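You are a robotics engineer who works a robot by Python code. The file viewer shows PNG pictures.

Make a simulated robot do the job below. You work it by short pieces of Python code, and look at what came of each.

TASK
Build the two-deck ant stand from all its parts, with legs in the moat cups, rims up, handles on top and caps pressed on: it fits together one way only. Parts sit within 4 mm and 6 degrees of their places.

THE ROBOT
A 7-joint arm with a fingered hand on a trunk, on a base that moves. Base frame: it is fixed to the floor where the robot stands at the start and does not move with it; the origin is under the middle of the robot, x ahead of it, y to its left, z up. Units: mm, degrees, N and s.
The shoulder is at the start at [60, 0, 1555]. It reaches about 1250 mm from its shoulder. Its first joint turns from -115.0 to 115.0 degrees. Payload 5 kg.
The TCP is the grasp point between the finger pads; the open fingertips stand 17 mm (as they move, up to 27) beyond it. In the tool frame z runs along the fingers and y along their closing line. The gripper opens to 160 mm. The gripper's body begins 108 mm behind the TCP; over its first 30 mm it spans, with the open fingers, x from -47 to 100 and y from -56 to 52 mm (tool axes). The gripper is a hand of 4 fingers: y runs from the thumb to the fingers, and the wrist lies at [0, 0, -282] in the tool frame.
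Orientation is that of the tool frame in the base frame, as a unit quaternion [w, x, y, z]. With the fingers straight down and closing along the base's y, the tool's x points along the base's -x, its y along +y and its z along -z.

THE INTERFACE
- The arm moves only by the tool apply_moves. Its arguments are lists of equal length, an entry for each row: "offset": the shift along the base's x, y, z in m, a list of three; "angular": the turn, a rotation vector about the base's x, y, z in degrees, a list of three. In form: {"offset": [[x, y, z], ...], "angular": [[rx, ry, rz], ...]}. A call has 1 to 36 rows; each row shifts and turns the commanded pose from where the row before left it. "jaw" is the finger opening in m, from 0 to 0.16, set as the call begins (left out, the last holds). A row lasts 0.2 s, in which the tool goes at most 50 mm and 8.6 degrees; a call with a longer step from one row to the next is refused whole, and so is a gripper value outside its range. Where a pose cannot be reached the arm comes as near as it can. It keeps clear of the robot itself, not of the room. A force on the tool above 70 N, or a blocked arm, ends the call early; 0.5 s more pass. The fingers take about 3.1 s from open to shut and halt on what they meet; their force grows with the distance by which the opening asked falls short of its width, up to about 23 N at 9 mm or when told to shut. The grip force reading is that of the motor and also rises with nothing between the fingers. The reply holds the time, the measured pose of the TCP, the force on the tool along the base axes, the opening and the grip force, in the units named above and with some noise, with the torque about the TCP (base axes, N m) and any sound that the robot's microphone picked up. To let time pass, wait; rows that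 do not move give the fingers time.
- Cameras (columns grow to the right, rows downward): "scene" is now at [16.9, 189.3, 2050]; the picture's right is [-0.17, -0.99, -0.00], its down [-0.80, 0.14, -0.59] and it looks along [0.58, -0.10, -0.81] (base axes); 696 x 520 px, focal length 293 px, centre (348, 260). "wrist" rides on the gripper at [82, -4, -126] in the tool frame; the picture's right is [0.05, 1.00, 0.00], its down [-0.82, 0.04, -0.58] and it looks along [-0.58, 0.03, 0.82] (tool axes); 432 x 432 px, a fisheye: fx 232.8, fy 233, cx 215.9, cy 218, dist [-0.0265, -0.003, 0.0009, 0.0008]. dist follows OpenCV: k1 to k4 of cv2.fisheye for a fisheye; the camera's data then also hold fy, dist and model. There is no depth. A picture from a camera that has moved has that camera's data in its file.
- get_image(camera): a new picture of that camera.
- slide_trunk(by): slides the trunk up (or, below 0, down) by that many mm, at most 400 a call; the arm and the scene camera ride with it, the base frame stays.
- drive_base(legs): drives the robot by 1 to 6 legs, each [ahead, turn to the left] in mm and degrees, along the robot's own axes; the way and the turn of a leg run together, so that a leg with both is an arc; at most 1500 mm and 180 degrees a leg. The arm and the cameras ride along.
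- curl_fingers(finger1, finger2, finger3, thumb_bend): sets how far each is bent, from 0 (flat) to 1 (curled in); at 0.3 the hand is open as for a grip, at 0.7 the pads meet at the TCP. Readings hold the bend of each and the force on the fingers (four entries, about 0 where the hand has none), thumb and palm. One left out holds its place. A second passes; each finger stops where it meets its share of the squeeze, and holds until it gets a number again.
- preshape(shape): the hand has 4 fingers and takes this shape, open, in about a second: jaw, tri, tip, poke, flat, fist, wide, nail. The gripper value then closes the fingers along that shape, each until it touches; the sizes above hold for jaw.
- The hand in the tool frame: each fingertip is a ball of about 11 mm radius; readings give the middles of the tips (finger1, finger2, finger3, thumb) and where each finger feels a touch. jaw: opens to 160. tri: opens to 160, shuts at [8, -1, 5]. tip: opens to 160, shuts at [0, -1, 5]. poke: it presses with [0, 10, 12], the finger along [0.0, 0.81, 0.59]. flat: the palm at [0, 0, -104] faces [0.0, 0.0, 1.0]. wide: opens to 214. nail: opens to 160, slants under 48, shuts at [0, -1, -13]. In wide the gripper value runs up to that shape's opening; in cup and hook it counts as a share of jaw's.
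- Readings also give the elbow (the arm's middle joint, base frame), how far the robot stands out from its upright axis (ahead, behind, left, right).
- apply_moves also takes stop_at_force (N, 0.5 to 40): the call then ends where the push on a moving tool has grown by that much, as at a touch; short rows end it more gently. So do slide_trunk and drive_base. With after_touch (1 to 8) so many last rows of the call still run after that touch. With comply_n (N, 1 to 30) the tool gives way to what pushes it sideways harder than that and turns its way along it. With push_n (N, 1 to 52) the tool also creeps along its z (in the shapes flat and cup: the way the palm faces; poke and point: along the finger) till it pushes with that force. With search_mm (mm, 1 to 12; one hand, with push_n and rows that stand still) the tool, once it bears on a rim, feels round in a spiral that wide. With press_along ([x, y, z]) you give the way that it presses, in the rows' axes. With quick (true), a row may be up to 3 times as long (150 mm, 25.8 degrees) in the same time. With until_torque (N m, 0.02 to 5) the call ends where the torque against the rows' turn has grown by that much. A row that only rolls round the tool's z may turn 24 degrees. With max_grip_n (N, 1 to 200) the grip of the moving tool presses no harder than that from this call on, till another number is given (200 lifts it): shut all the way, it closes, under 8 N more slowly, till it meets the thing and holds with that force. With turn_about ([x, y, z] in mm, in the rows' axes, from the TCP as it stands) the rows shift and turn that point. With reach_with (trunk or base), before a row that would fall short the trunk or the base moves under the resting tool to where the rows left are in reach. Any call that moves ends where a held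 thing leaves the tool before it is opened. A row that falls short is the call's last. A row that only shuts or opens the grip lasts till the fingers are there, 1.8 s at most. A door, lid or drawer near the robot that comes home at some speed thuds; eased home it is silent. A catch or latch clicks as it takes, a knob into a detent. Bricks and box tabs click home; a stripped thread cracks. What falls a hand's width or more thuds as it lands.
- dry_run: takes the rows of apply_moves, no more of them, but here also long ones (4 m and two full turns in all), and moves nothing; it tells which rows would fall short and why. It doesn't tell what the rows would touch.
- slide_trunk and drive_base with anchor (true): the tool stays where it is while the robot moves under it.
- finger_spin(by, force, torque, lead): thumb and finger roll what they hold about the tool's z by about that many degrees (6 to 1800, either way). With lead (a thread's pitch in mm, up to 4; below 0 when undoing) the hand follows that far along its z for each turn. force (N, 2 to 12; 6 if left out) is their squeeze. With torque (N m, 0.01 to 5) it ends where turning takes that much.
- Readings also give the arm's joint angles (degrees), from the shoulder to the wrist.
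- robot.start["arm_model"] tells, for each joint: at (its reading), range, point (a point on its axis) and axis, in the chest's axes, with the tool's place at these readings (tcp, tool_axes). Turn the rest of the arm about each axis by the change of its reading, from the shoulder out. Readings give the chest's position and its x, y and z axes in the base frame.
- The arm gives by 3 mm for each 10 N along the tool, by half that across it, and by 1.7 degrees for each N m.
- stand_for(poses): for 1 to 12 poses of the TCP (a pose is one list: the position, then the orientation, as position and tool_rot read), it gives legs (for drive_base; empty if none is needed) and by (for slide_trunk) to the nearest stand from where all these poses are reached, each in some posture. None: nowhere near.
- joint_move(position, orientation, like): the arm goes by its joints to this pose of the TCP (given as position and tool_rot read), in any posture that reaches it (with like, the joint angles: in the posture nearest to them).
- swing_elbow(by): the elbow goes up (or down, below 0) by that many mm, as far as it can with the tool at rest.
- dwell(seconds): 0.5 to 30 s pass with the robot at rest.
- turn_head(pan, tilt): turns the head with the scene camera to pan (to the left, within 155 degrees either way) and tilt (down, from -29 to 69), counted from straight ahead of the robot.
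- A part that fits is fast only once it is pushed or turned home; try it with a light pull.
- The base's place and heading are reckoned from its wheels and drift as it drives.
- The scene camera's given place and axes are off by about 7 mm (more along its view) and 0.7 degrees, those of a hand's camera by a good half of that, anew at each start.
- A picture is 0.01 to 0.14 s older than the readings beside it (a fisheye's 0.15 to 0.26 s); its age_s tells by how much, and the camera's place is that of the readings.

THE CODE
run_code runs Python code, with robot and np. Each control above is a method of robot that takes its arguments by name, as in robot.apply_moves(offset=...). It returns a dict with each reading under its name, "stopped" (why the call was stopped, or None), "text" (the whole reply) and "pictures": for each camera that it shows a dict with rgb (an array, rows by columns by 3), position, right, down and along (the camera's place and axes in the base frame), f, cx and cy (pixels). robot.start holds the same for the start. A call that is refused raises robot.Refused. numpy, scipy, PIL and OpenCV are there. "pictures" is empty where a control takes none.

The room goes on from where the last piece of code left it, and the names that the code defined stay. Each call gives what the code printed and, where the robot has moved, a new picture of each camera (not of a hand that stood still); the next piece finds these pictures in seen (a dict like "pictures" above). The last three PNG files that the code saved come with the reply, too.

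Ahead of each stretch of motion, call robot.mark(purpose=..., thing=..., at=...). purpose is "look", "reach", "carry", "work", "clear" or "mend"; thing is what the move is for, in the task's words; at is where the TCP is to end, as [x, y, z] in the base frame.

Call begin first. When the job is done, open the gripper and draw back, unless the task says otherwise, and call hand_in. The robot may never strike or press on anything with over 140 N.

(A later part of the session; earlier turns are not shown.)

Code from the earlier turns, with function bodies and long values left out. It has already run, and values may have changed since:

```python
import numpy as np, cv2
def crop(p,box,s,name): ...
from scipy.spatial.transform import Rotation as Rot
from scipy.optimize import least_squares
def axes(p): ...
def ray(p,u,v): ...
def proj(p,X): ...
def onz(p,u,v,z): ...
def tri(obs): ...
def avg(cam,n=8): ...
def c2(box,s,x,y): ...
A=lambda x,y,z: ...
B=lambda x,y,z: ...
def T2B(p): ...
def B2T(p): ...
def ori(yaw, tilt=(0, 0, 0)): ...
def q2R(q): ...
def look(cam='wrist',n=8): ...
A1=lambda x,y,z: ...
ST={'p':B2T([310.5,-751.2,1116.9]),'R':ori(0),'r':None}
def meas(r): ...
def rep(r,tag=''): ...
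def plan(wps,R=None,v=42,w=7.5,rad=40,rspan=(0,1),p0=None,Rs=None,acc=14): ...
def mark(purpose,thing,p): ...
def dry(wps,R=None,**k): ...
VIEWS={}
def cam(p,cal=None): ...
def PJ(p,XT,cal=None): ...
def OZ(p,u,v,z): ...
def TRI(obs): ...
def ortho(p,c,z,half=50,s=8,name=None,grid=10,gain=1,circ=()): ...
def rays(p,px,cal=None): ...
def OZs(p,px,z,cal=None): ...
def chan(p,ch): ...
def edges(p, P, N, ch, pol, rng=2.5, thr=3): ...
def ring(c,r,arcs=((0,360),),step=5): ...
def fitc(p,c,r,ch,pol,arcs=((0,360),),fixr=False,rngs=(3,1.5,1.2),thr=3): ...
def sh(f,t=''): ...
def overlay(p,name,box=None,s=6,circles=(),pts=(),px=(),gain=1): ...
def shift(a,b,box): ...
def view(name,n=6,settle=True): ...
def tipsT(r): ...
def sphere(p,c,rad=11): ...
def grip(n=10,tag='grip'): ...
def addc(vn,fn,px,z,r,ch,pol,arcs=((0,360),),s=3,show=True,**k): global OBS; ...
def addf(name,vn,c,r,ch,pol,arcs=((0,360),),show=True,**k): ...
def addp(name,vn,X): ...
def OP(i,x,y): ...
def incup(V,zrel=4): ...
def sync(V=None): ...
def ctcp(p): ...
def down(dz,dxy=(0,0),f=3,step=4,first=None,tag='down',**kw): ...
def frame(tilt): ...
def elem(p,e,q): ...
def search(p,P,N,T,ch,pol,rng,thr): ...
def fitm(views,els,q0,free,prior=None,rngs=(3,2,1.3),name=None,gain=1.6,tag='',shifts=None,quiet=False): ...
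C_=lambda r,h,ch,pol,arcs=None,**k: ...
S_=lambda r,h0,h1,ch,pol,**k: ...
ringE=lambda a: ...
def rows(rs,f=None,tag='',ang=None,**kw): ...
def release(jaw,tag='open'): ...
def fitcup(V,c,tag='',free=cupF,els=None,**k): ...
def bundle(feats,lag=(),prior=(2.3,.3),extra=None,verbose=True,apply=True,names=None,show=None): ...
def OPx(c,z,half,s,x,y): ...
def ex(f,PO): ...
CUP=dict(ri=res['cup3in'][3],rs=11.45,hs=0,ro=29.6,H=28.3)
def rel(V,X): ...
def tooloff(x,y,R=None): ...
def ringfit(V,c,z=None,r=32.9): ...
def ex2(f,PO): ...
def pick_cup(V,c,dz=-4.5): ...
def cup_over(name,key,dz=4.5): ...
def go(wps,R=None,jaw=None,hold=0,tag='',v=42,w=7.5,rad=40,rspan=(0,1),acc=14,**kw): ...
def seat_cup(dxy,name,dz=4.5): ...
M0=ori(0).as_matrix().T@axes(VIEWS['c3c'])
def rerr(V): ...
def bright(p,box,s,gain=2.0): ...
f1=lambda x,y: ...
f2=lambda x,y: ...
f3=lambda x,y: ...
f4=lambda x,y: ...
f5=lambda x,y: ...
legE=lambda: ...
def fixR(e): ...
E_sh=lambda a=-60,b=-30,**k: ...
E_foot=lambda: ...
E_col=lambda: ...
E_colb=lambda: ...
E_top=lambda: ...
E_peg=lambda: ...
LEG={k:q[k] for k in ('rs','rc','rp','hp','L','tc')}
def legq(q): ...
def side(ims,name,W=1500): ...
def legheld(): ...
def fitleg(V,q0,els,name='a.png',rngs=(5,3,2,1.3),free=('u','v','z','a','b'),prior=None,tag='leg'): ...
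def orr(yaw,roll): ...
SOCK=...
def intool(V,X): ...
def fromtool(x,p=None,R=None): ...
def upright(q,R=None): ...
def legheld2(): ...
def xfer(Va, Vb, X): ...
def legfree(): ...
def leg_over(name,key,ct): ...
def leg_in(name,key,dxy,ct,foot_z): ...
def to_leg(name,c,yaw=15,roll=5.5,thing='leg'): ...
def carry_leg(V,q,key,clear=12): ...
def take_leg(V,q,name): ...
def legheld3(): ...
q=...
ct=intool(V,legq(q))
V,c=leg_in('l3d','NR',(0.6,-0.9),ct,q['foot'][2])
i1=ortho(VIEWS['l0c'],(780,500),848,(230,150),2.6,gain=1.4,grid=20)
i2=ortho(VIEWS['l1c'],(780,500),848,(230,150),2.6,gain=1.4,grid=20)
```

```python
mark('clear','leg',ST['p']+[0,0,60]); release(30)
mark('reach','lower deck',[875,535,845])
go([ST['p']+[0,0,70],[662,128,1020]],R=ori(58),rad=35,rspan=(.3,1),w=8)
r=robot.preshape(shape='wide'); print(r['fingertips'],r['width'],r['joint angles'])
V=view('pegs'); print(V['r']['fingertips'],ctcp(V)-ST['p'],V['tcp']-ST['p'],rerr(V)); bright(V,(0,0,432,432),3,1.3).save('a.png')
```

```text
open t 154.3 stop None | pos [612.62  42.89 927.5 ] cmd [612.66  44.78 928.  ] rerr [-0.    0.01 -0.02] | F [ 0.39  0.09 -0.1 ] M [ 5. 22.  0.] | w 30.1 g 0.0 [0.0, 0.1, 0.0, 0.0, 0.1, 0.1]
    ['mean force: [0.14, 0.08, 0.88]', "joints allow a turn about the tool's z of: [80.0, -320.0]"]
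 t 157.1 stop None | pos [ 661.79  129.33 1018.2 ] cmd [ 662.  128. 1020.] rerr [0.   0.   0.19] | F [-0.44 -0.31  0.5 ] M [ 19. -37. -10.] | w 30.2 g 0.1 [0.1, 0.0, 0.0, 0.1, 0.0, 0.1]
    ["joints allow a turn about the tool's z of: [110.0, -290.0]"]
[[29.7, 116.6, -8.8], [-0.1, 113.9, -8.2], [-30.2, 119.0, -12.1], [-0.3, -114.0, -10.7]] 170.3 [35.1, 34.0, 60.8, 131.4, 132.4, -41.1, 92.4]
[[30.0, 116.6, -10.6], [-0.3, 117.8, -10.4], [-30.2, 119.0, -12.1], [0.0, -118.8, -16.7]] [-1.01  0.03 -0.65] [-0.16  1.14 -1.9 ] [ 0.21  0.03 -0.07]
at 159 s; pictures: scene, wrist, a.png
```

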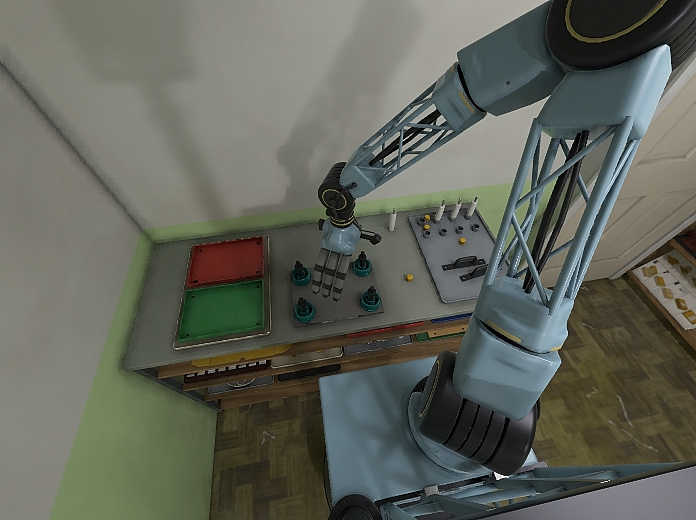

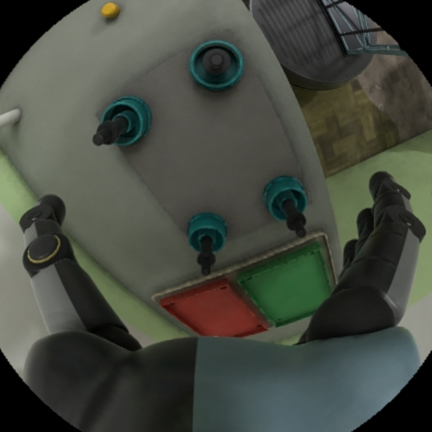

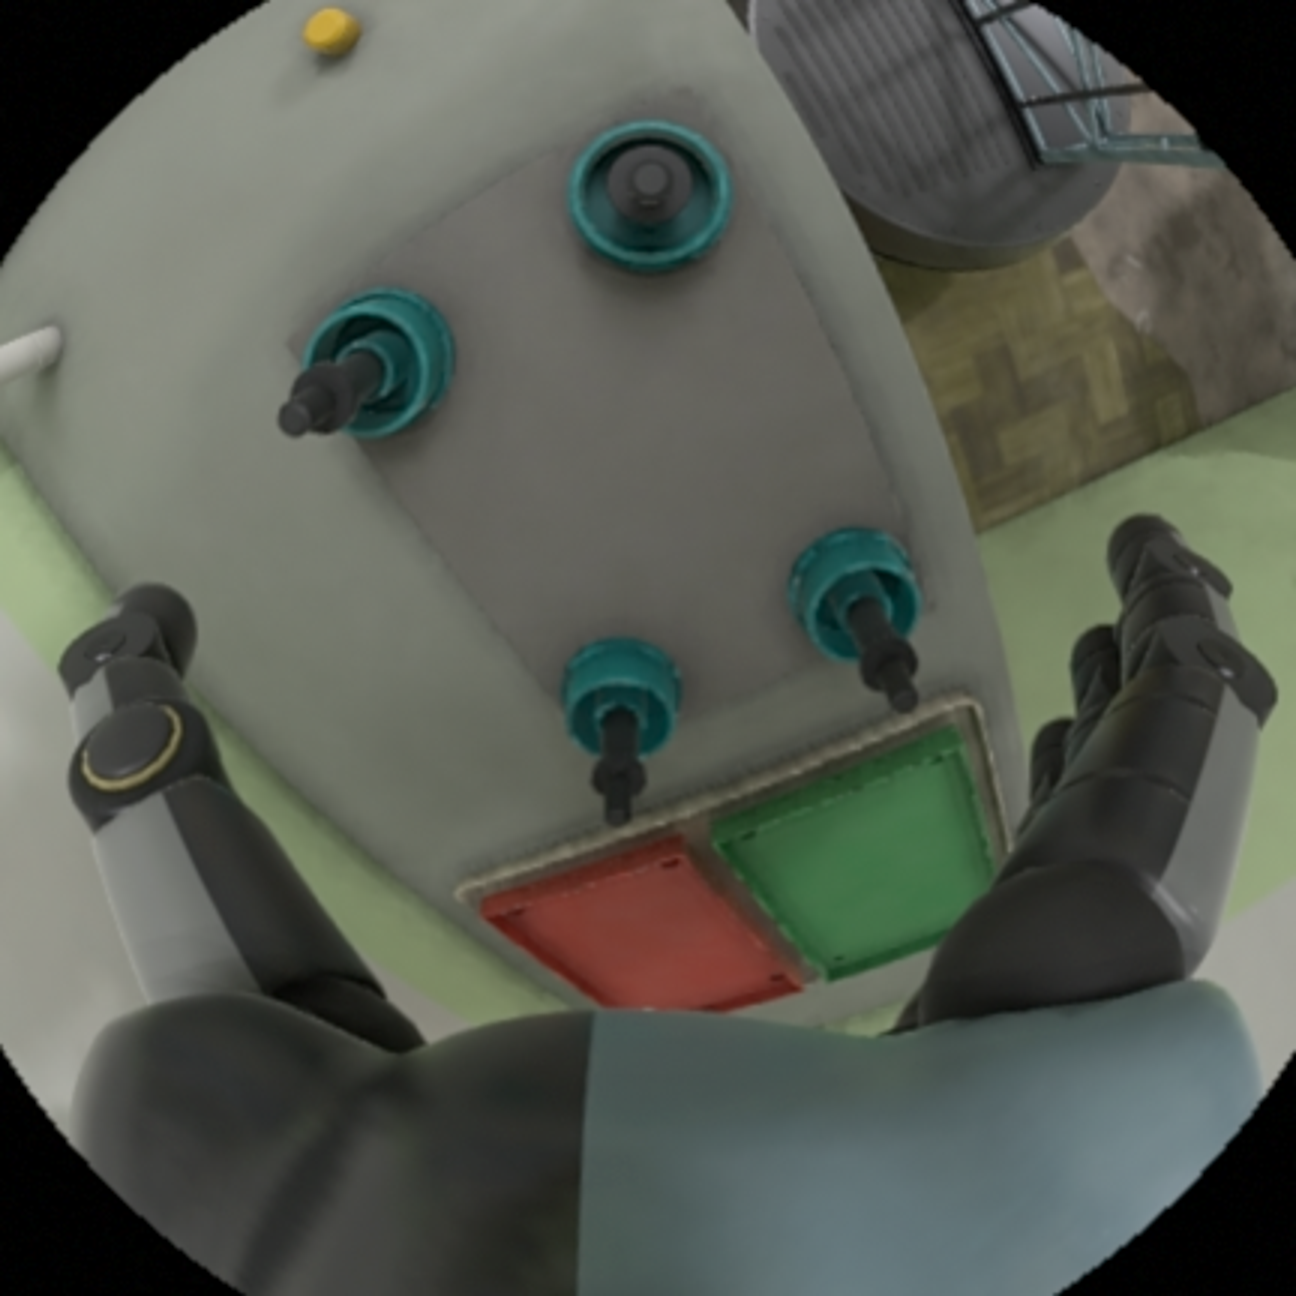

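```python
V=VIEWS['pegs']
PEG={}
for k in SOCK:
    g=fitm(V,[C_('ri',0,'G',1,((60,300),) if k!='NR' else None)],dict(u=SOCK[k][0],v=SOCK[k][1],z=866.5,**CUP),['u','v'],tag='cup '+k)
    els=[C_('rc',0,'R',-1)] if k=='NR' else [E_col(),E_top(),S_('rp',16,22,'L',1,n=4),S_('rs',-38,-22,'teal',1,w=.5)]
    q=fitm(V,els,dict(LEG,u=g['u'],v=g['v'],z=908),['u','v'],tag='leg '+k,rngs=(2.5,2,1.3),name={'FR':'a.png','NL':'b.png','NR':'c.png'}.get(k),gain=2)
    PEG[k]=np.array([q['u'],q['v']])
for k,vs,ref in (('FL',('l1c','l1d'),'NL'),('FR',('l3c','l3d'),'NR')):
    for vn in vs:
        q=fitm(VIEWS[vn],[E_col(),E_top(),S_('rp',10,22,'L',1,n=6)],dict(LEG,u=PEG[k][0],v=PEG[k][1],z=908),['u','v'],tag='leg '+k+vn,rngs=(3,2,1.3))
    q=fitm([V]+[VIEWS[vn] for vn in vs],[E_col(),E_top(),S_('rp',14,22,'L',1,n=6)],dict(LEG,u=PEG[k][0],v=PEG[k][1],z=908),['u','v','z','hp'],tag='joint '+k,rngs=(3,2,1.3))
```

```text
cup FL u=750.63(0.28) v=265.44(0.31) med 0.08 [41]
leg FL u=751.44(0.32) v=267.10(0.44) med 0.17 [14, 11, 8, 24]
cup FR u=750.69(0.21) v=46.01(0.18) med 0.06 [41]
leg FR u=752.09(0.26) v=46.00(0.18) med 0.08 [14, 11, 4, 16]
cup NL u=610.14(0.24) v=264.97(0.31) med 0.16 [41]
leg NL u=610.63(0.20) v=266.90(0.40) med 0.09 [14, 11, 8, 24]
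cup NR u=611.09(0.18) v=44.68(0.17) med 0.08 [60]
leg NR u=611.23(0.16) v=44.42(0.16) med 0.18 [60]
leg FLl1c u=752.06(0.45) v=267.55(0.22) med 0.19 [14, 11, 12]
leg FLl1d u=752.10(0.54) v=266.26(0.19) med 0.15 [14, 11, 12]
joint FL u=751.16(0.41) v=266.61(0.36) z=908.36(0.48) hp=25.67(0.47) med 0.32 [14, 11, 12, 14, 11, 12, 14, 11, 12]
leg FRl3c u=751.86(0.45) v=44.79(0.19) med 0.17 [14, 11, 12]
leg FRl3d u=753.65(0.51) v=46.61(0.18) med 0.10 [14, 11, 12]
joint FR u=751.31(0.46) v=46.01(0.13) z=909.22(0.46) hp=25.07(0.41) med 0.19 [14, 11, 6, 14, 11, 12, 14, 11, 12]
at 159 s; pictures: a.png, b.png, c.png
```

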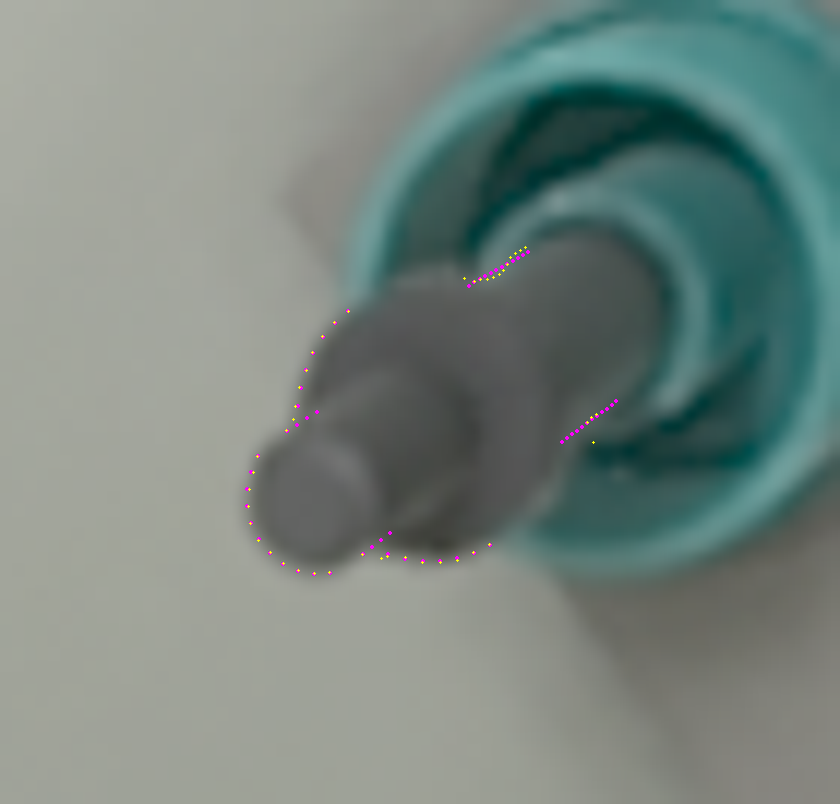

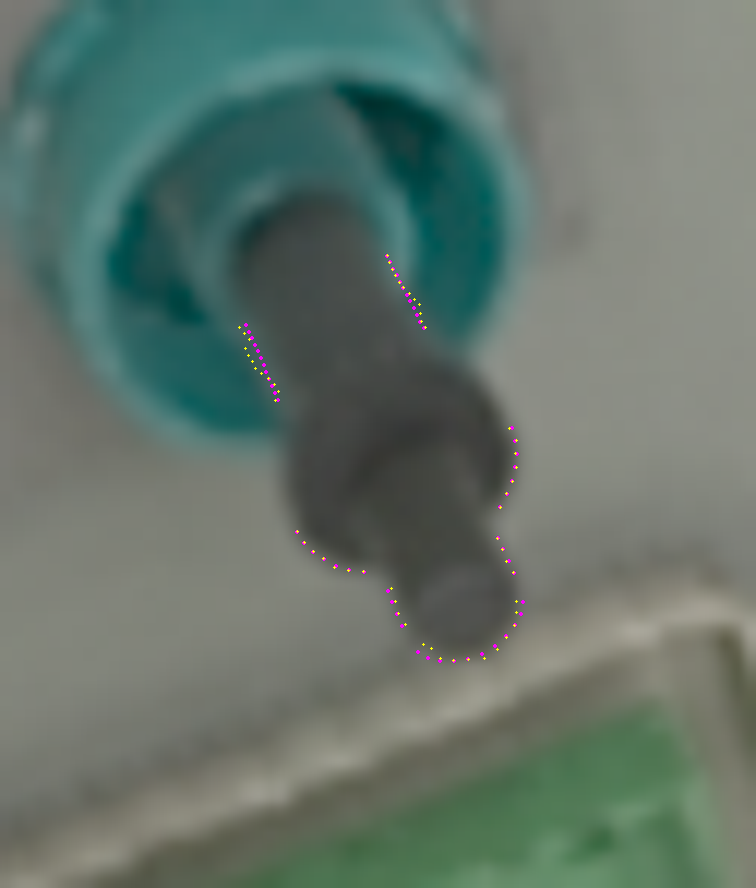

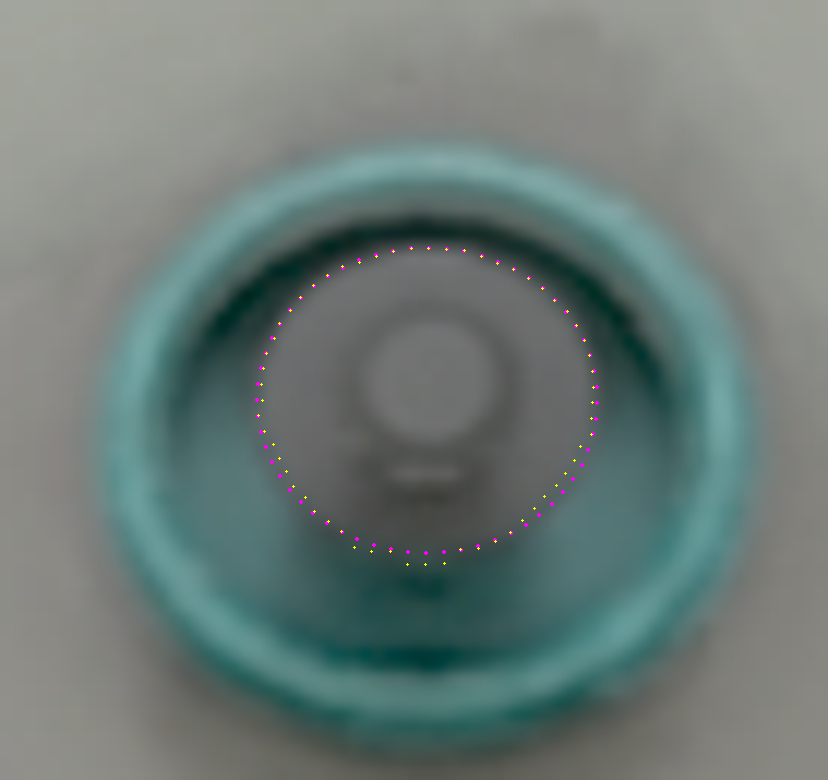

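```python
PEG=dict(FL=np.array([751.9,266.3]),FR=np.array([752.3,46.0]),NL=np.array([611.5,266.1]),NR=np.array([612.0,44.6]))
mark('reach','lower deck',[875,535,842])
r=go([[875,535,985],[875,535,905]],R=ori(90),rad=50,rspan=(0,.75),jaw=192,acc=11); print(r['joint angles'])
V=view('d1a'); print(V['r']['fingertips'],V['r']['width'],ctcp(V)-ST['p'],V['tcp']-ST['p'],rerr(V)); bright(V,(0,0,432,432),3,1.3).save('a.png')
ortho(V,(870,535),848,(135,160),4,'b.png',gain=1.4,grid=20)
```

```text
t 162.4 stop None | pos [873.19 534.02 903.8 ] cmd [875. 535. 905.] rerr [ 0.    0.   -0.11] | F [-0.25  0.66 -0.8 ] M [20.  4. 10.] | w 194.5 g 0.1 [0.1, 0.1, 0.0, 0.0, 0.0, 0.0]
    ["joints allow a turn about the tool's z of: [120.0, -240.0]"]
[-14.0, 72.7, 53.2, 66.1, 123.3, -66.2, 67.3]
[[29.7, 106.6, -4.2], [0.4, 107.1, -3.8], [-30.0, 106.8, -4.0], [-0.1, -107.7, -5.5]] 194.5 [-0.65  0.02 -1.55] [-1.69 -1.05 -1.1 ] [ 0.11 -0.12 -0.22]
at 163 s; pictures: scene, wrist, a.png, b.png
```

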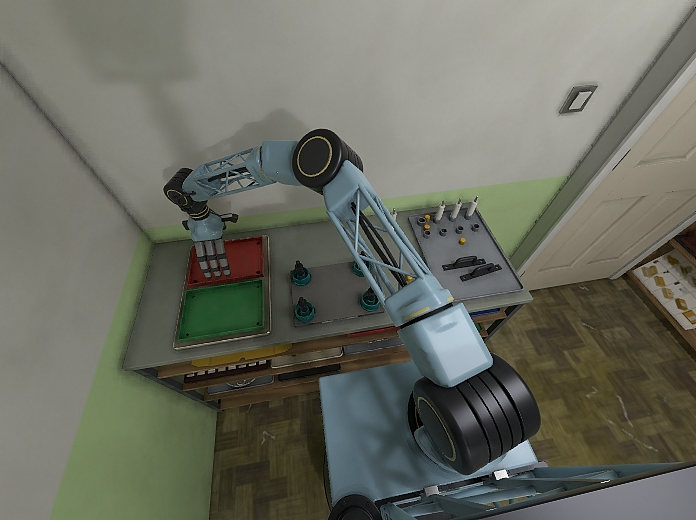

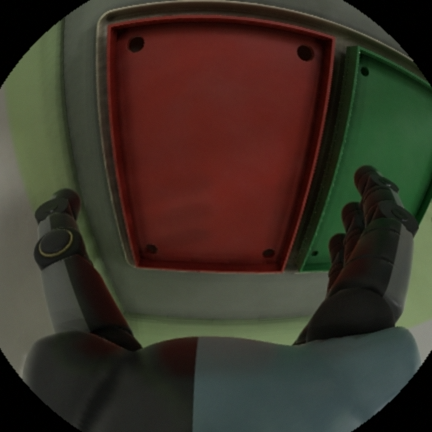

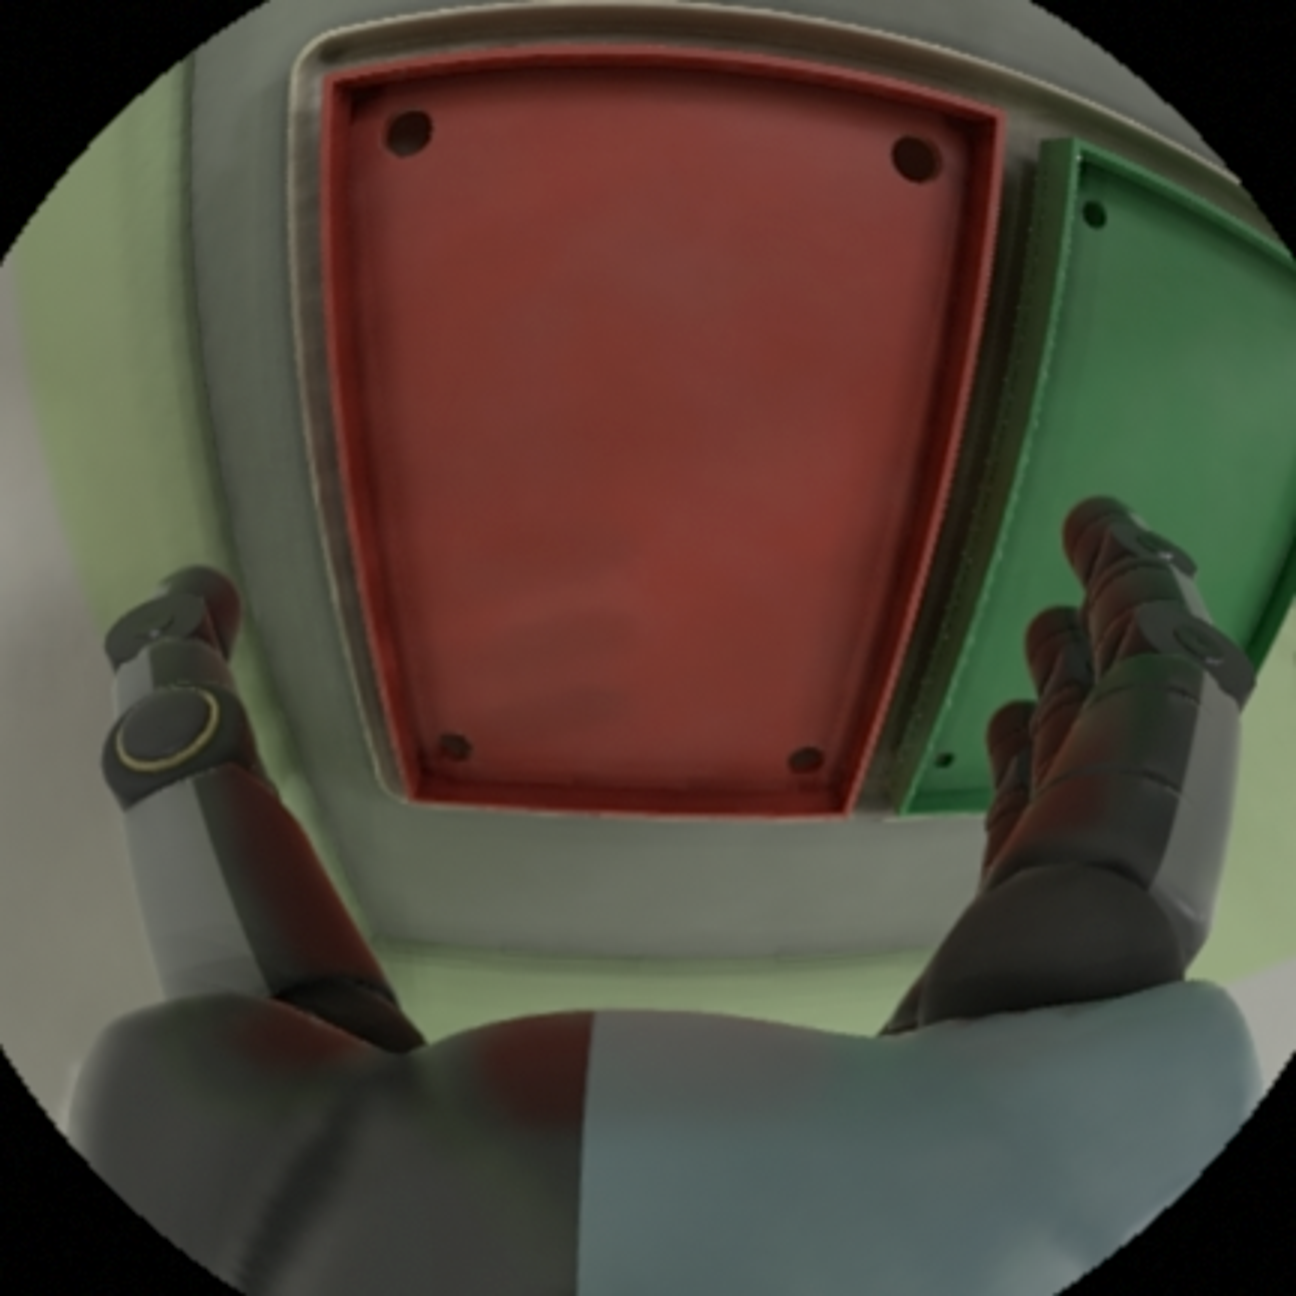

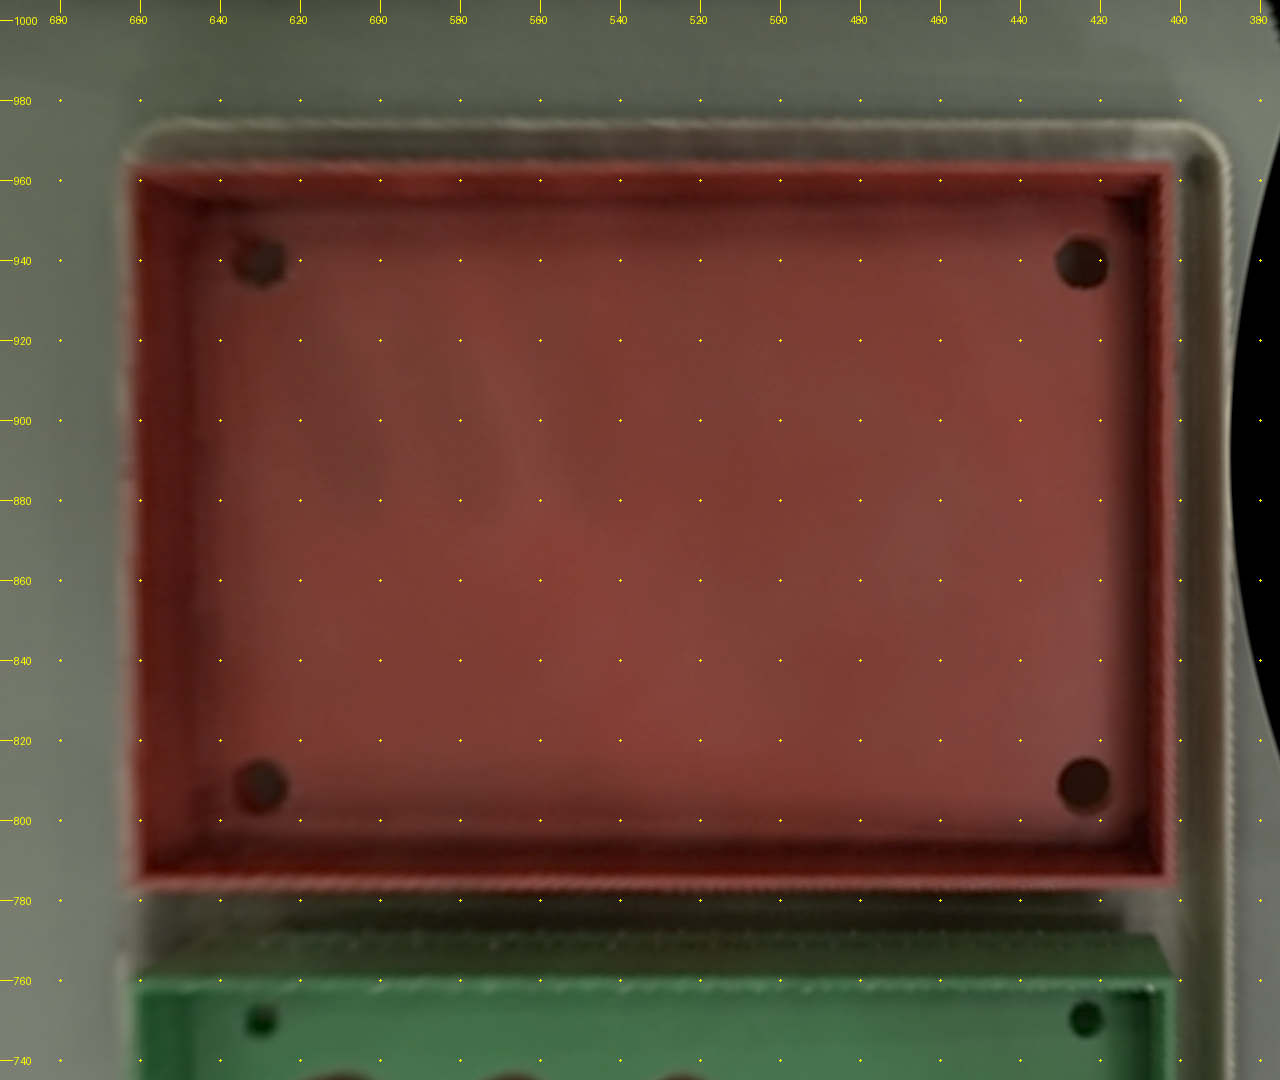

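```python
def deckT(q,x):
    R=Rot.from_euler('xyz',[q['rx'],q['ry'],q['rz']],degrees=True); return np.array([q['u'],q['v'],q['z']])+R.apply(x),R
def deck_elems(q,col,which):
    out=[]; t=np.radians(np.arange(0,360,15)); N=np.stack([np.cos(t),np.sin(t),0*t],1); Tn=np.stack([-np.sin(t),np.cos(t),0*t],1)
    R=Rot.from_euler('xyz',[q['rx'],q['ry'],q['rz']],degrees=True); c=np.array([q['u'],q['v'],q['z']])
    for key in which:
        if key in ('FL','FR','NL','NR'):
            h=np.array([q['du']/2*(1 if key[0]=='F' else -1),q['dv']/2*(1 if key[1]=='L' else -1),0])
            out.append((c+R.apply(h+q['rh']*N),R.apply(N),R.apply(Tn),'R' if col=='red' else 'G',1))
        else:
            s=np.linspace(-.9,.9,24); n={'F':[1,0,0],'N':[-1,0,0],'L':[0,1,0],'R':[0,-1,0]}[key[1]]; n=np.array(n,float); tt=np.array([-n[1],n[0],0])
            hw=q['W']/2 if n[0] else q['Ln']/2; hl=q['Ln']/2 if n[0] else q['W']/2
            P=n*hw+np.outer(s*hl,tt)+[0,0,q['hr']]
            out.append((c+R.apply(P),np.tile(R.apply(n),(24,1)),np.tile(R.apply(tt),(24,1)),'red' if col=='red' else 'grn',-1))
    return out
def fitdeck(V,q0,free,col,which,rngs=(4,2.5,1.3),name=None,prior=None,tag='deck'):
    q=dict(rx=0.,ry=0.,rz=0.); q.update(q0); q00=dict(q); prior=prior or {}
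    for rng in rngs:
        M=[search(V,P,N,T,ch,pol,rng,2.5) for P,N,T,ch,pol in deck_elems(q,col,which)]
        def res(x):
            qq=dict(q); qq.update(zip(free,x))
            return np.concatenate([np.sum((PJ(V,e[0])-m)*n,1)[ok] for e,(m,n,ok) in zip(deck_elems(qq,col,which),M)]+[[(qq[k]-q00[k])/sg*.6 for k,sg in prior.items()]])
        s=least_squares(res,[q[k] for k in free],loss='cauchy',f_scale=.4); q.update(zip(free,s.x))
    sd=np.sqrt(np.diag(np.linalg.pinv(s.jac.T@s.jac)))*.6
    print(tag,' '.join('%s=%.2f(%.2f)'%(k,q[k],d) for k,d in zip(free,sd)),'med %.2f'%np.median(np.abs(s.fun)),[int(m[2].sum()) for m in M])
    if name:
        ims=[]
        for key,e,(m,n,ok) in zip(which,deck_elems(q,col,which),M):
            if len(key)==2 and key[0] in 'FN':
                cc=PJ(V,e[0]).mean(0); ims.append(overlay(V,None,(int(cc[0]-16),int(cc[1]-16),int(cc[0]+16),int(cc[1]+16)),12,pts=[e[0]],px=[m[ok]],gain=1.8))
        side(ims,name)
    return q
H4=['FL','FR','NL','NR']; WALL=['wF','wN','wL','wR']
qd=fitdeck(V,dict(u=874,v=533.5,z=834.5,du=140,dv=221,rh=7.2,W=181,Ln=261,hr=13.5),['u','v','z','rz','dv','rh'],'red',H4,name='a.png')
qd=fitdeck(V,qd,['u','v','z','rz','dv','rh','W','Ln','hr'],'red',H4+WALL)
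for k in ('FL','FR'):
    c=OZ(V,*{'FL':(315,253.5),'FR':(364.5,71)}[k],834.5); fitm(V,[C_('r',0,'G',1,step=15)],dict(u=c[0],v=c[1],z=834.5,r=4.5),['u','v','r'],tag='green hole')
for vn in ('l0a','l1b'):
    c={'l0a':(937,-115.7,908),'l1b':(942,-315,911.5)}[vn]
    fitm(VIEWS[vn],[S_('rp',13,23,'L',1,n=8),S_('rb',-22,-4,'B',-1)],dict(u=c[0],v=c[1],z=c[2],rp=3.7,rb=12),['u','v','rp','rb'],prior={'u':1},tag='post',name='b.png' if vn=='l1b' else None)
```

```text
deck u=873.57(0.16) v=532.34(0.25) z=834.81(0.49) rz=0.12(0.07) dv=220.59(0.57) rh=7.28(0.13) med 0.21 [24, 24, 24, 24]
deck u=873.57(0.09) v=532.36(0.26) z=834.78(0.48) rz=0.12(0.05) dv=220.62(0.56) rh=7.28(0.13) W=181.39(0.72) Ln=261.68(0.94) hr=13.77(0.52) med 0.16 [24, 24, 24, 24, 24, 24, 24, 24]
green hole u=740.68(0.32) v=642.52(0.32) r=4.40(0.22) med 0.07 [24]
green hole u=740.78(0.22) v=421.21(0.23) r=4.78(0.16) med 0.10 [24]
post u=937.00(1.00) v=-116.20(0.21) rp=3.60(0.26) rb=12.06(0.18) med 0.16 [16, 24]
post u=942.00(1.00) v=-314.63(0.26) rp=3.85(0.15) rb=12.14(0.16) med 0.10 [16, 24]
at 163 s; pictures: a.png, b.png
```

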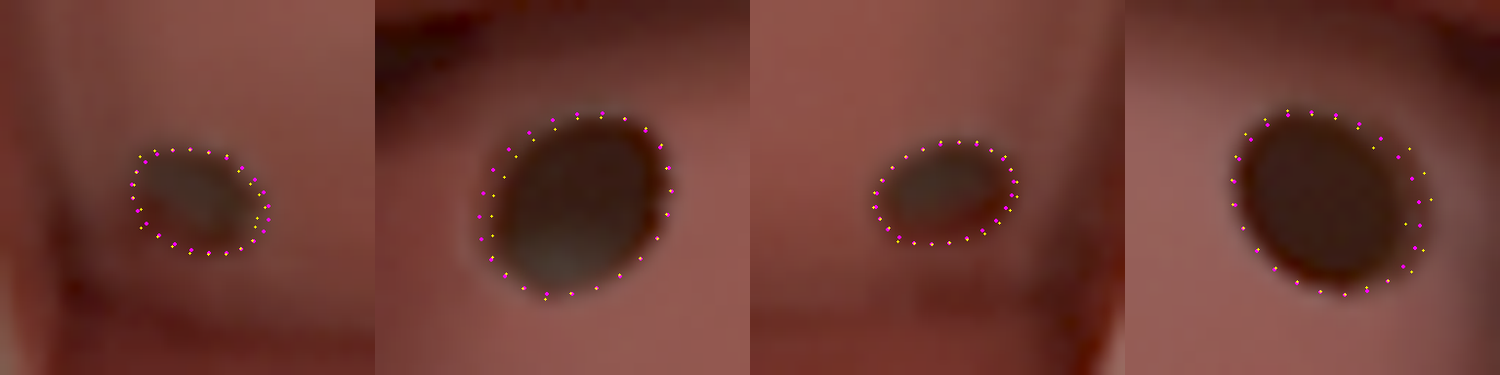

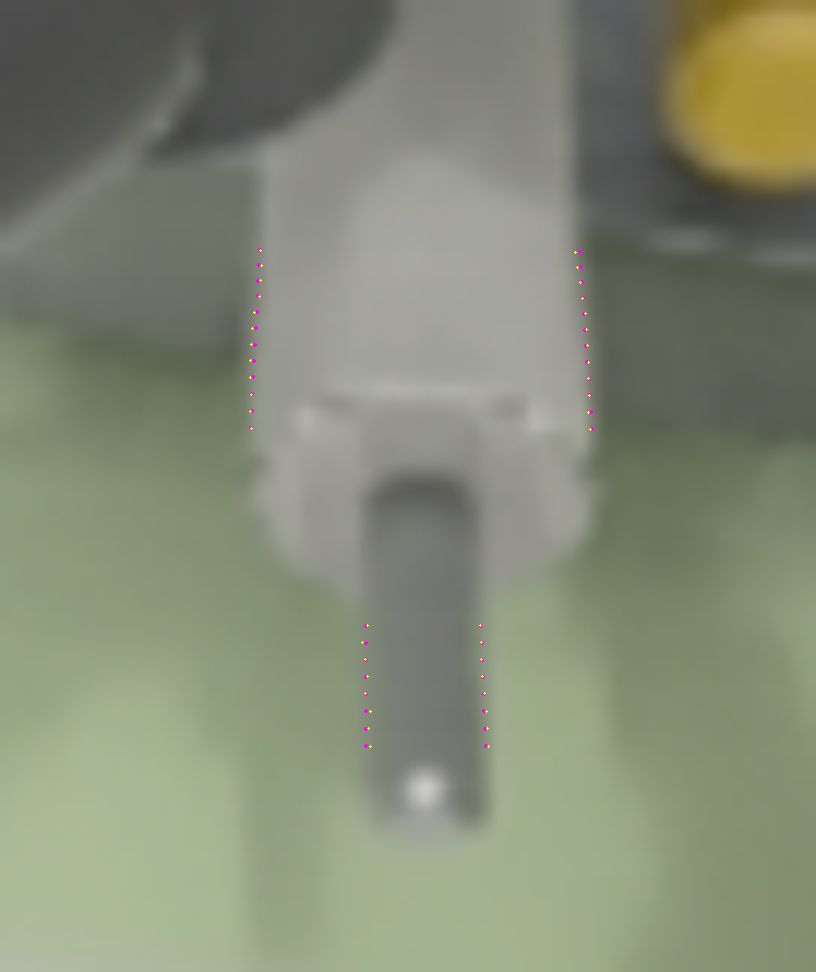

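```python
DECK={k:qd[k] for k in ('du','dv','rh','W','Ln','hr')}; DECK['dv']=220.6
tgt=rel(V,[875.2,532.4,866])
go([tgt],R=orr(90,-0.5),jaw=182.5,v=20,acc=8,hold=1)
V=view('d1b'); t=ctcp(V); print(V['r']['fingertips'],V['r']['width'],t-ST['p'],V['tcp']-ST['p'],rerr(V))
qd=fitdeck(V,dict(qd),['u','v','z','rz'],'red',H4+['wF','wN','wL'])
def tipsV(V): return ctcp(V)+B2T(Rot.from_matrix(axes(V)@M0.T).apply(np.array(V['r']['fingertips'])))
print(tipsV(V),'walls',qd['u']-90.7,qd['u']+90.7)
overlay(V,'a.png',(0,0,432,432),3,pts=[sphere(V,x)[0] for x in tipsV(V)],gain=1.5)
```

```text
t 164.3 stop None | pos [875.6  532.42 865.6 ] cmd [875.85 532.38 867.55] rerr [-0.11 -0.   -0.11] | F [ 0.46 -0.2   0.2 ] M [0. 0. 0.] | w 185.9 g 0.0 [0.1, 0.0, 0.0, 0.0, 0.0, 0.1]
    ["joints allow a turn about the tool's z of: [120.0, -240.0]"]
[[30.7, 102.0, -1.1], [-0.1, 102.3, -0.9], [-30.2, 101.5, 0.3], [-0.3, -104.2, -3.3]] 185.2 [-0.11  0.36 -1.25] [-0.35  0.02 -1.85] [-0.12 -0.07 -0.29]
deck u=873.53(0.09) v=532.37(0.13) z=836.49(0.12) rz=-0.02(0.05) med 0.18 [19, 23, 24, 24, 24, 23, 24]
[[773.58 502.56 866.44]
 [773.44 533.36 866.18]
 [774.41 563.45 864.92]
 [979.9  532.52 870.63]] walls 782.8283202502038 964.2283202502039
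at 165 s; pictures: scene, wrist, a.png
```

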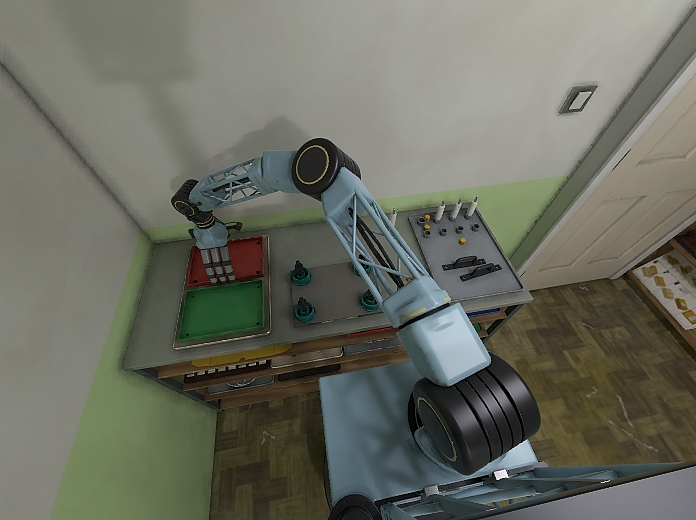

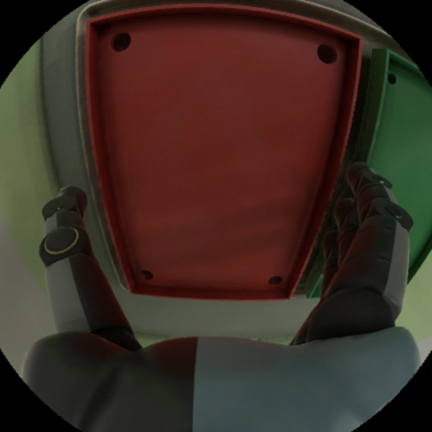

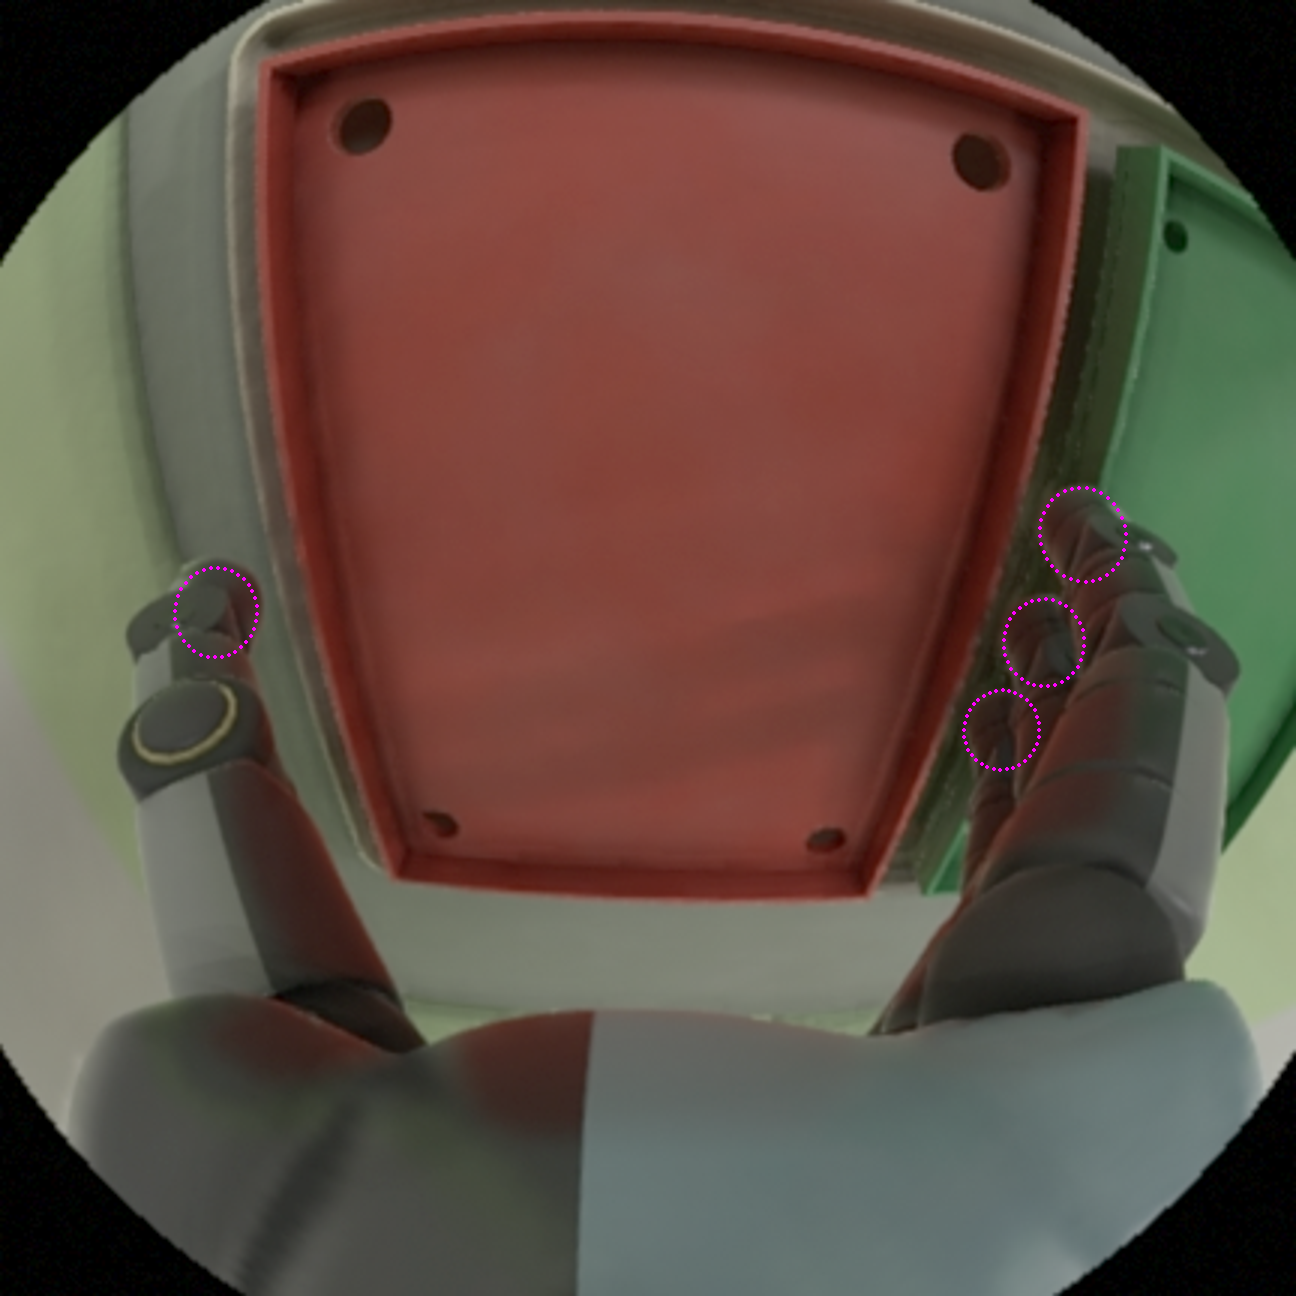

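```python
r=down(25.5,(-1.6,0),f=3,first=2,step=4)
V=view('d1c'); rep(V['r']); t=ctcp(V); print(V['r']['fingertips'],V['r']['width'])
qd=fitdeck(V,dict(qd),['u','v','z','rz'],'red',H4+['wL'])
print(tipsV(V),'walls',qd['u']-90.7,qd['u']+90.7)
overlay(V,'a.png',(0,0,432,432),3,pts=[sphere(V,x)[0] for x in tipsV(V)],gain=1.5)
```

```text
down t 166.1 stop stopped in row 4: the force on the tool changed by as much as was asked; the commanded pose now lies on the row's line, as far along as the tool got | pos [873.12 533.39 859.4 ] cmd [874.25 532.38 859.4 ] rerr [-0.2   0.07 -0.11] | F [-0.2   0.88  0.8 ] M [ -5. 112. -20.] | w 185.2 g 0.1 [0.7, 0.1, 0.0, 0.0, 0.1, 0.1]
    ['touch: [[27.2, 112.7, 6.7], -, -, -]', "joints allow a turn about the tool's z of: [120.0, -240.0]", "stopped in row 4: the force on the tool changed by as much as was asked; the commanded pose now lies on the row's line, as far along as the tool got"]
 t 166.6 stop None | pos [873.44 533.36 859.3 ] cmd [874.25 532.38 859.4 ] rerr [-0.11 -0.   -0.11] | F [-0.04  0.61 -0.1 ] M [ -4.  20. -30.] | w 185.2 g 0.0 [0.1, 0.0, 0.0, 0.0, 0.0, 0.0]
    ['mean force: [-0.18, 0.38, -0.02]']
[[30.7, 102.0, -1.1], [-0.1, 102.3, -0.9], [-30.2, 101.5, 0.3], [-0.3, -104.2, -3.3]] 185.2
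deck u=873.08(0.14) v=531.67(0.14) z=835.44(0.15) rz=0.02(0.06) med 0.19 [20, 23, 24, 22, 24]
[[770.99 502.86 859.11]
 [770.83 533.66 858.83]
 [771.78 563.75 857.57]
 [977.31 532.92 862.92]] walls 782.3801148628099 963.78011486281
at 167 s; pictures: scene, wrist, a.png
```

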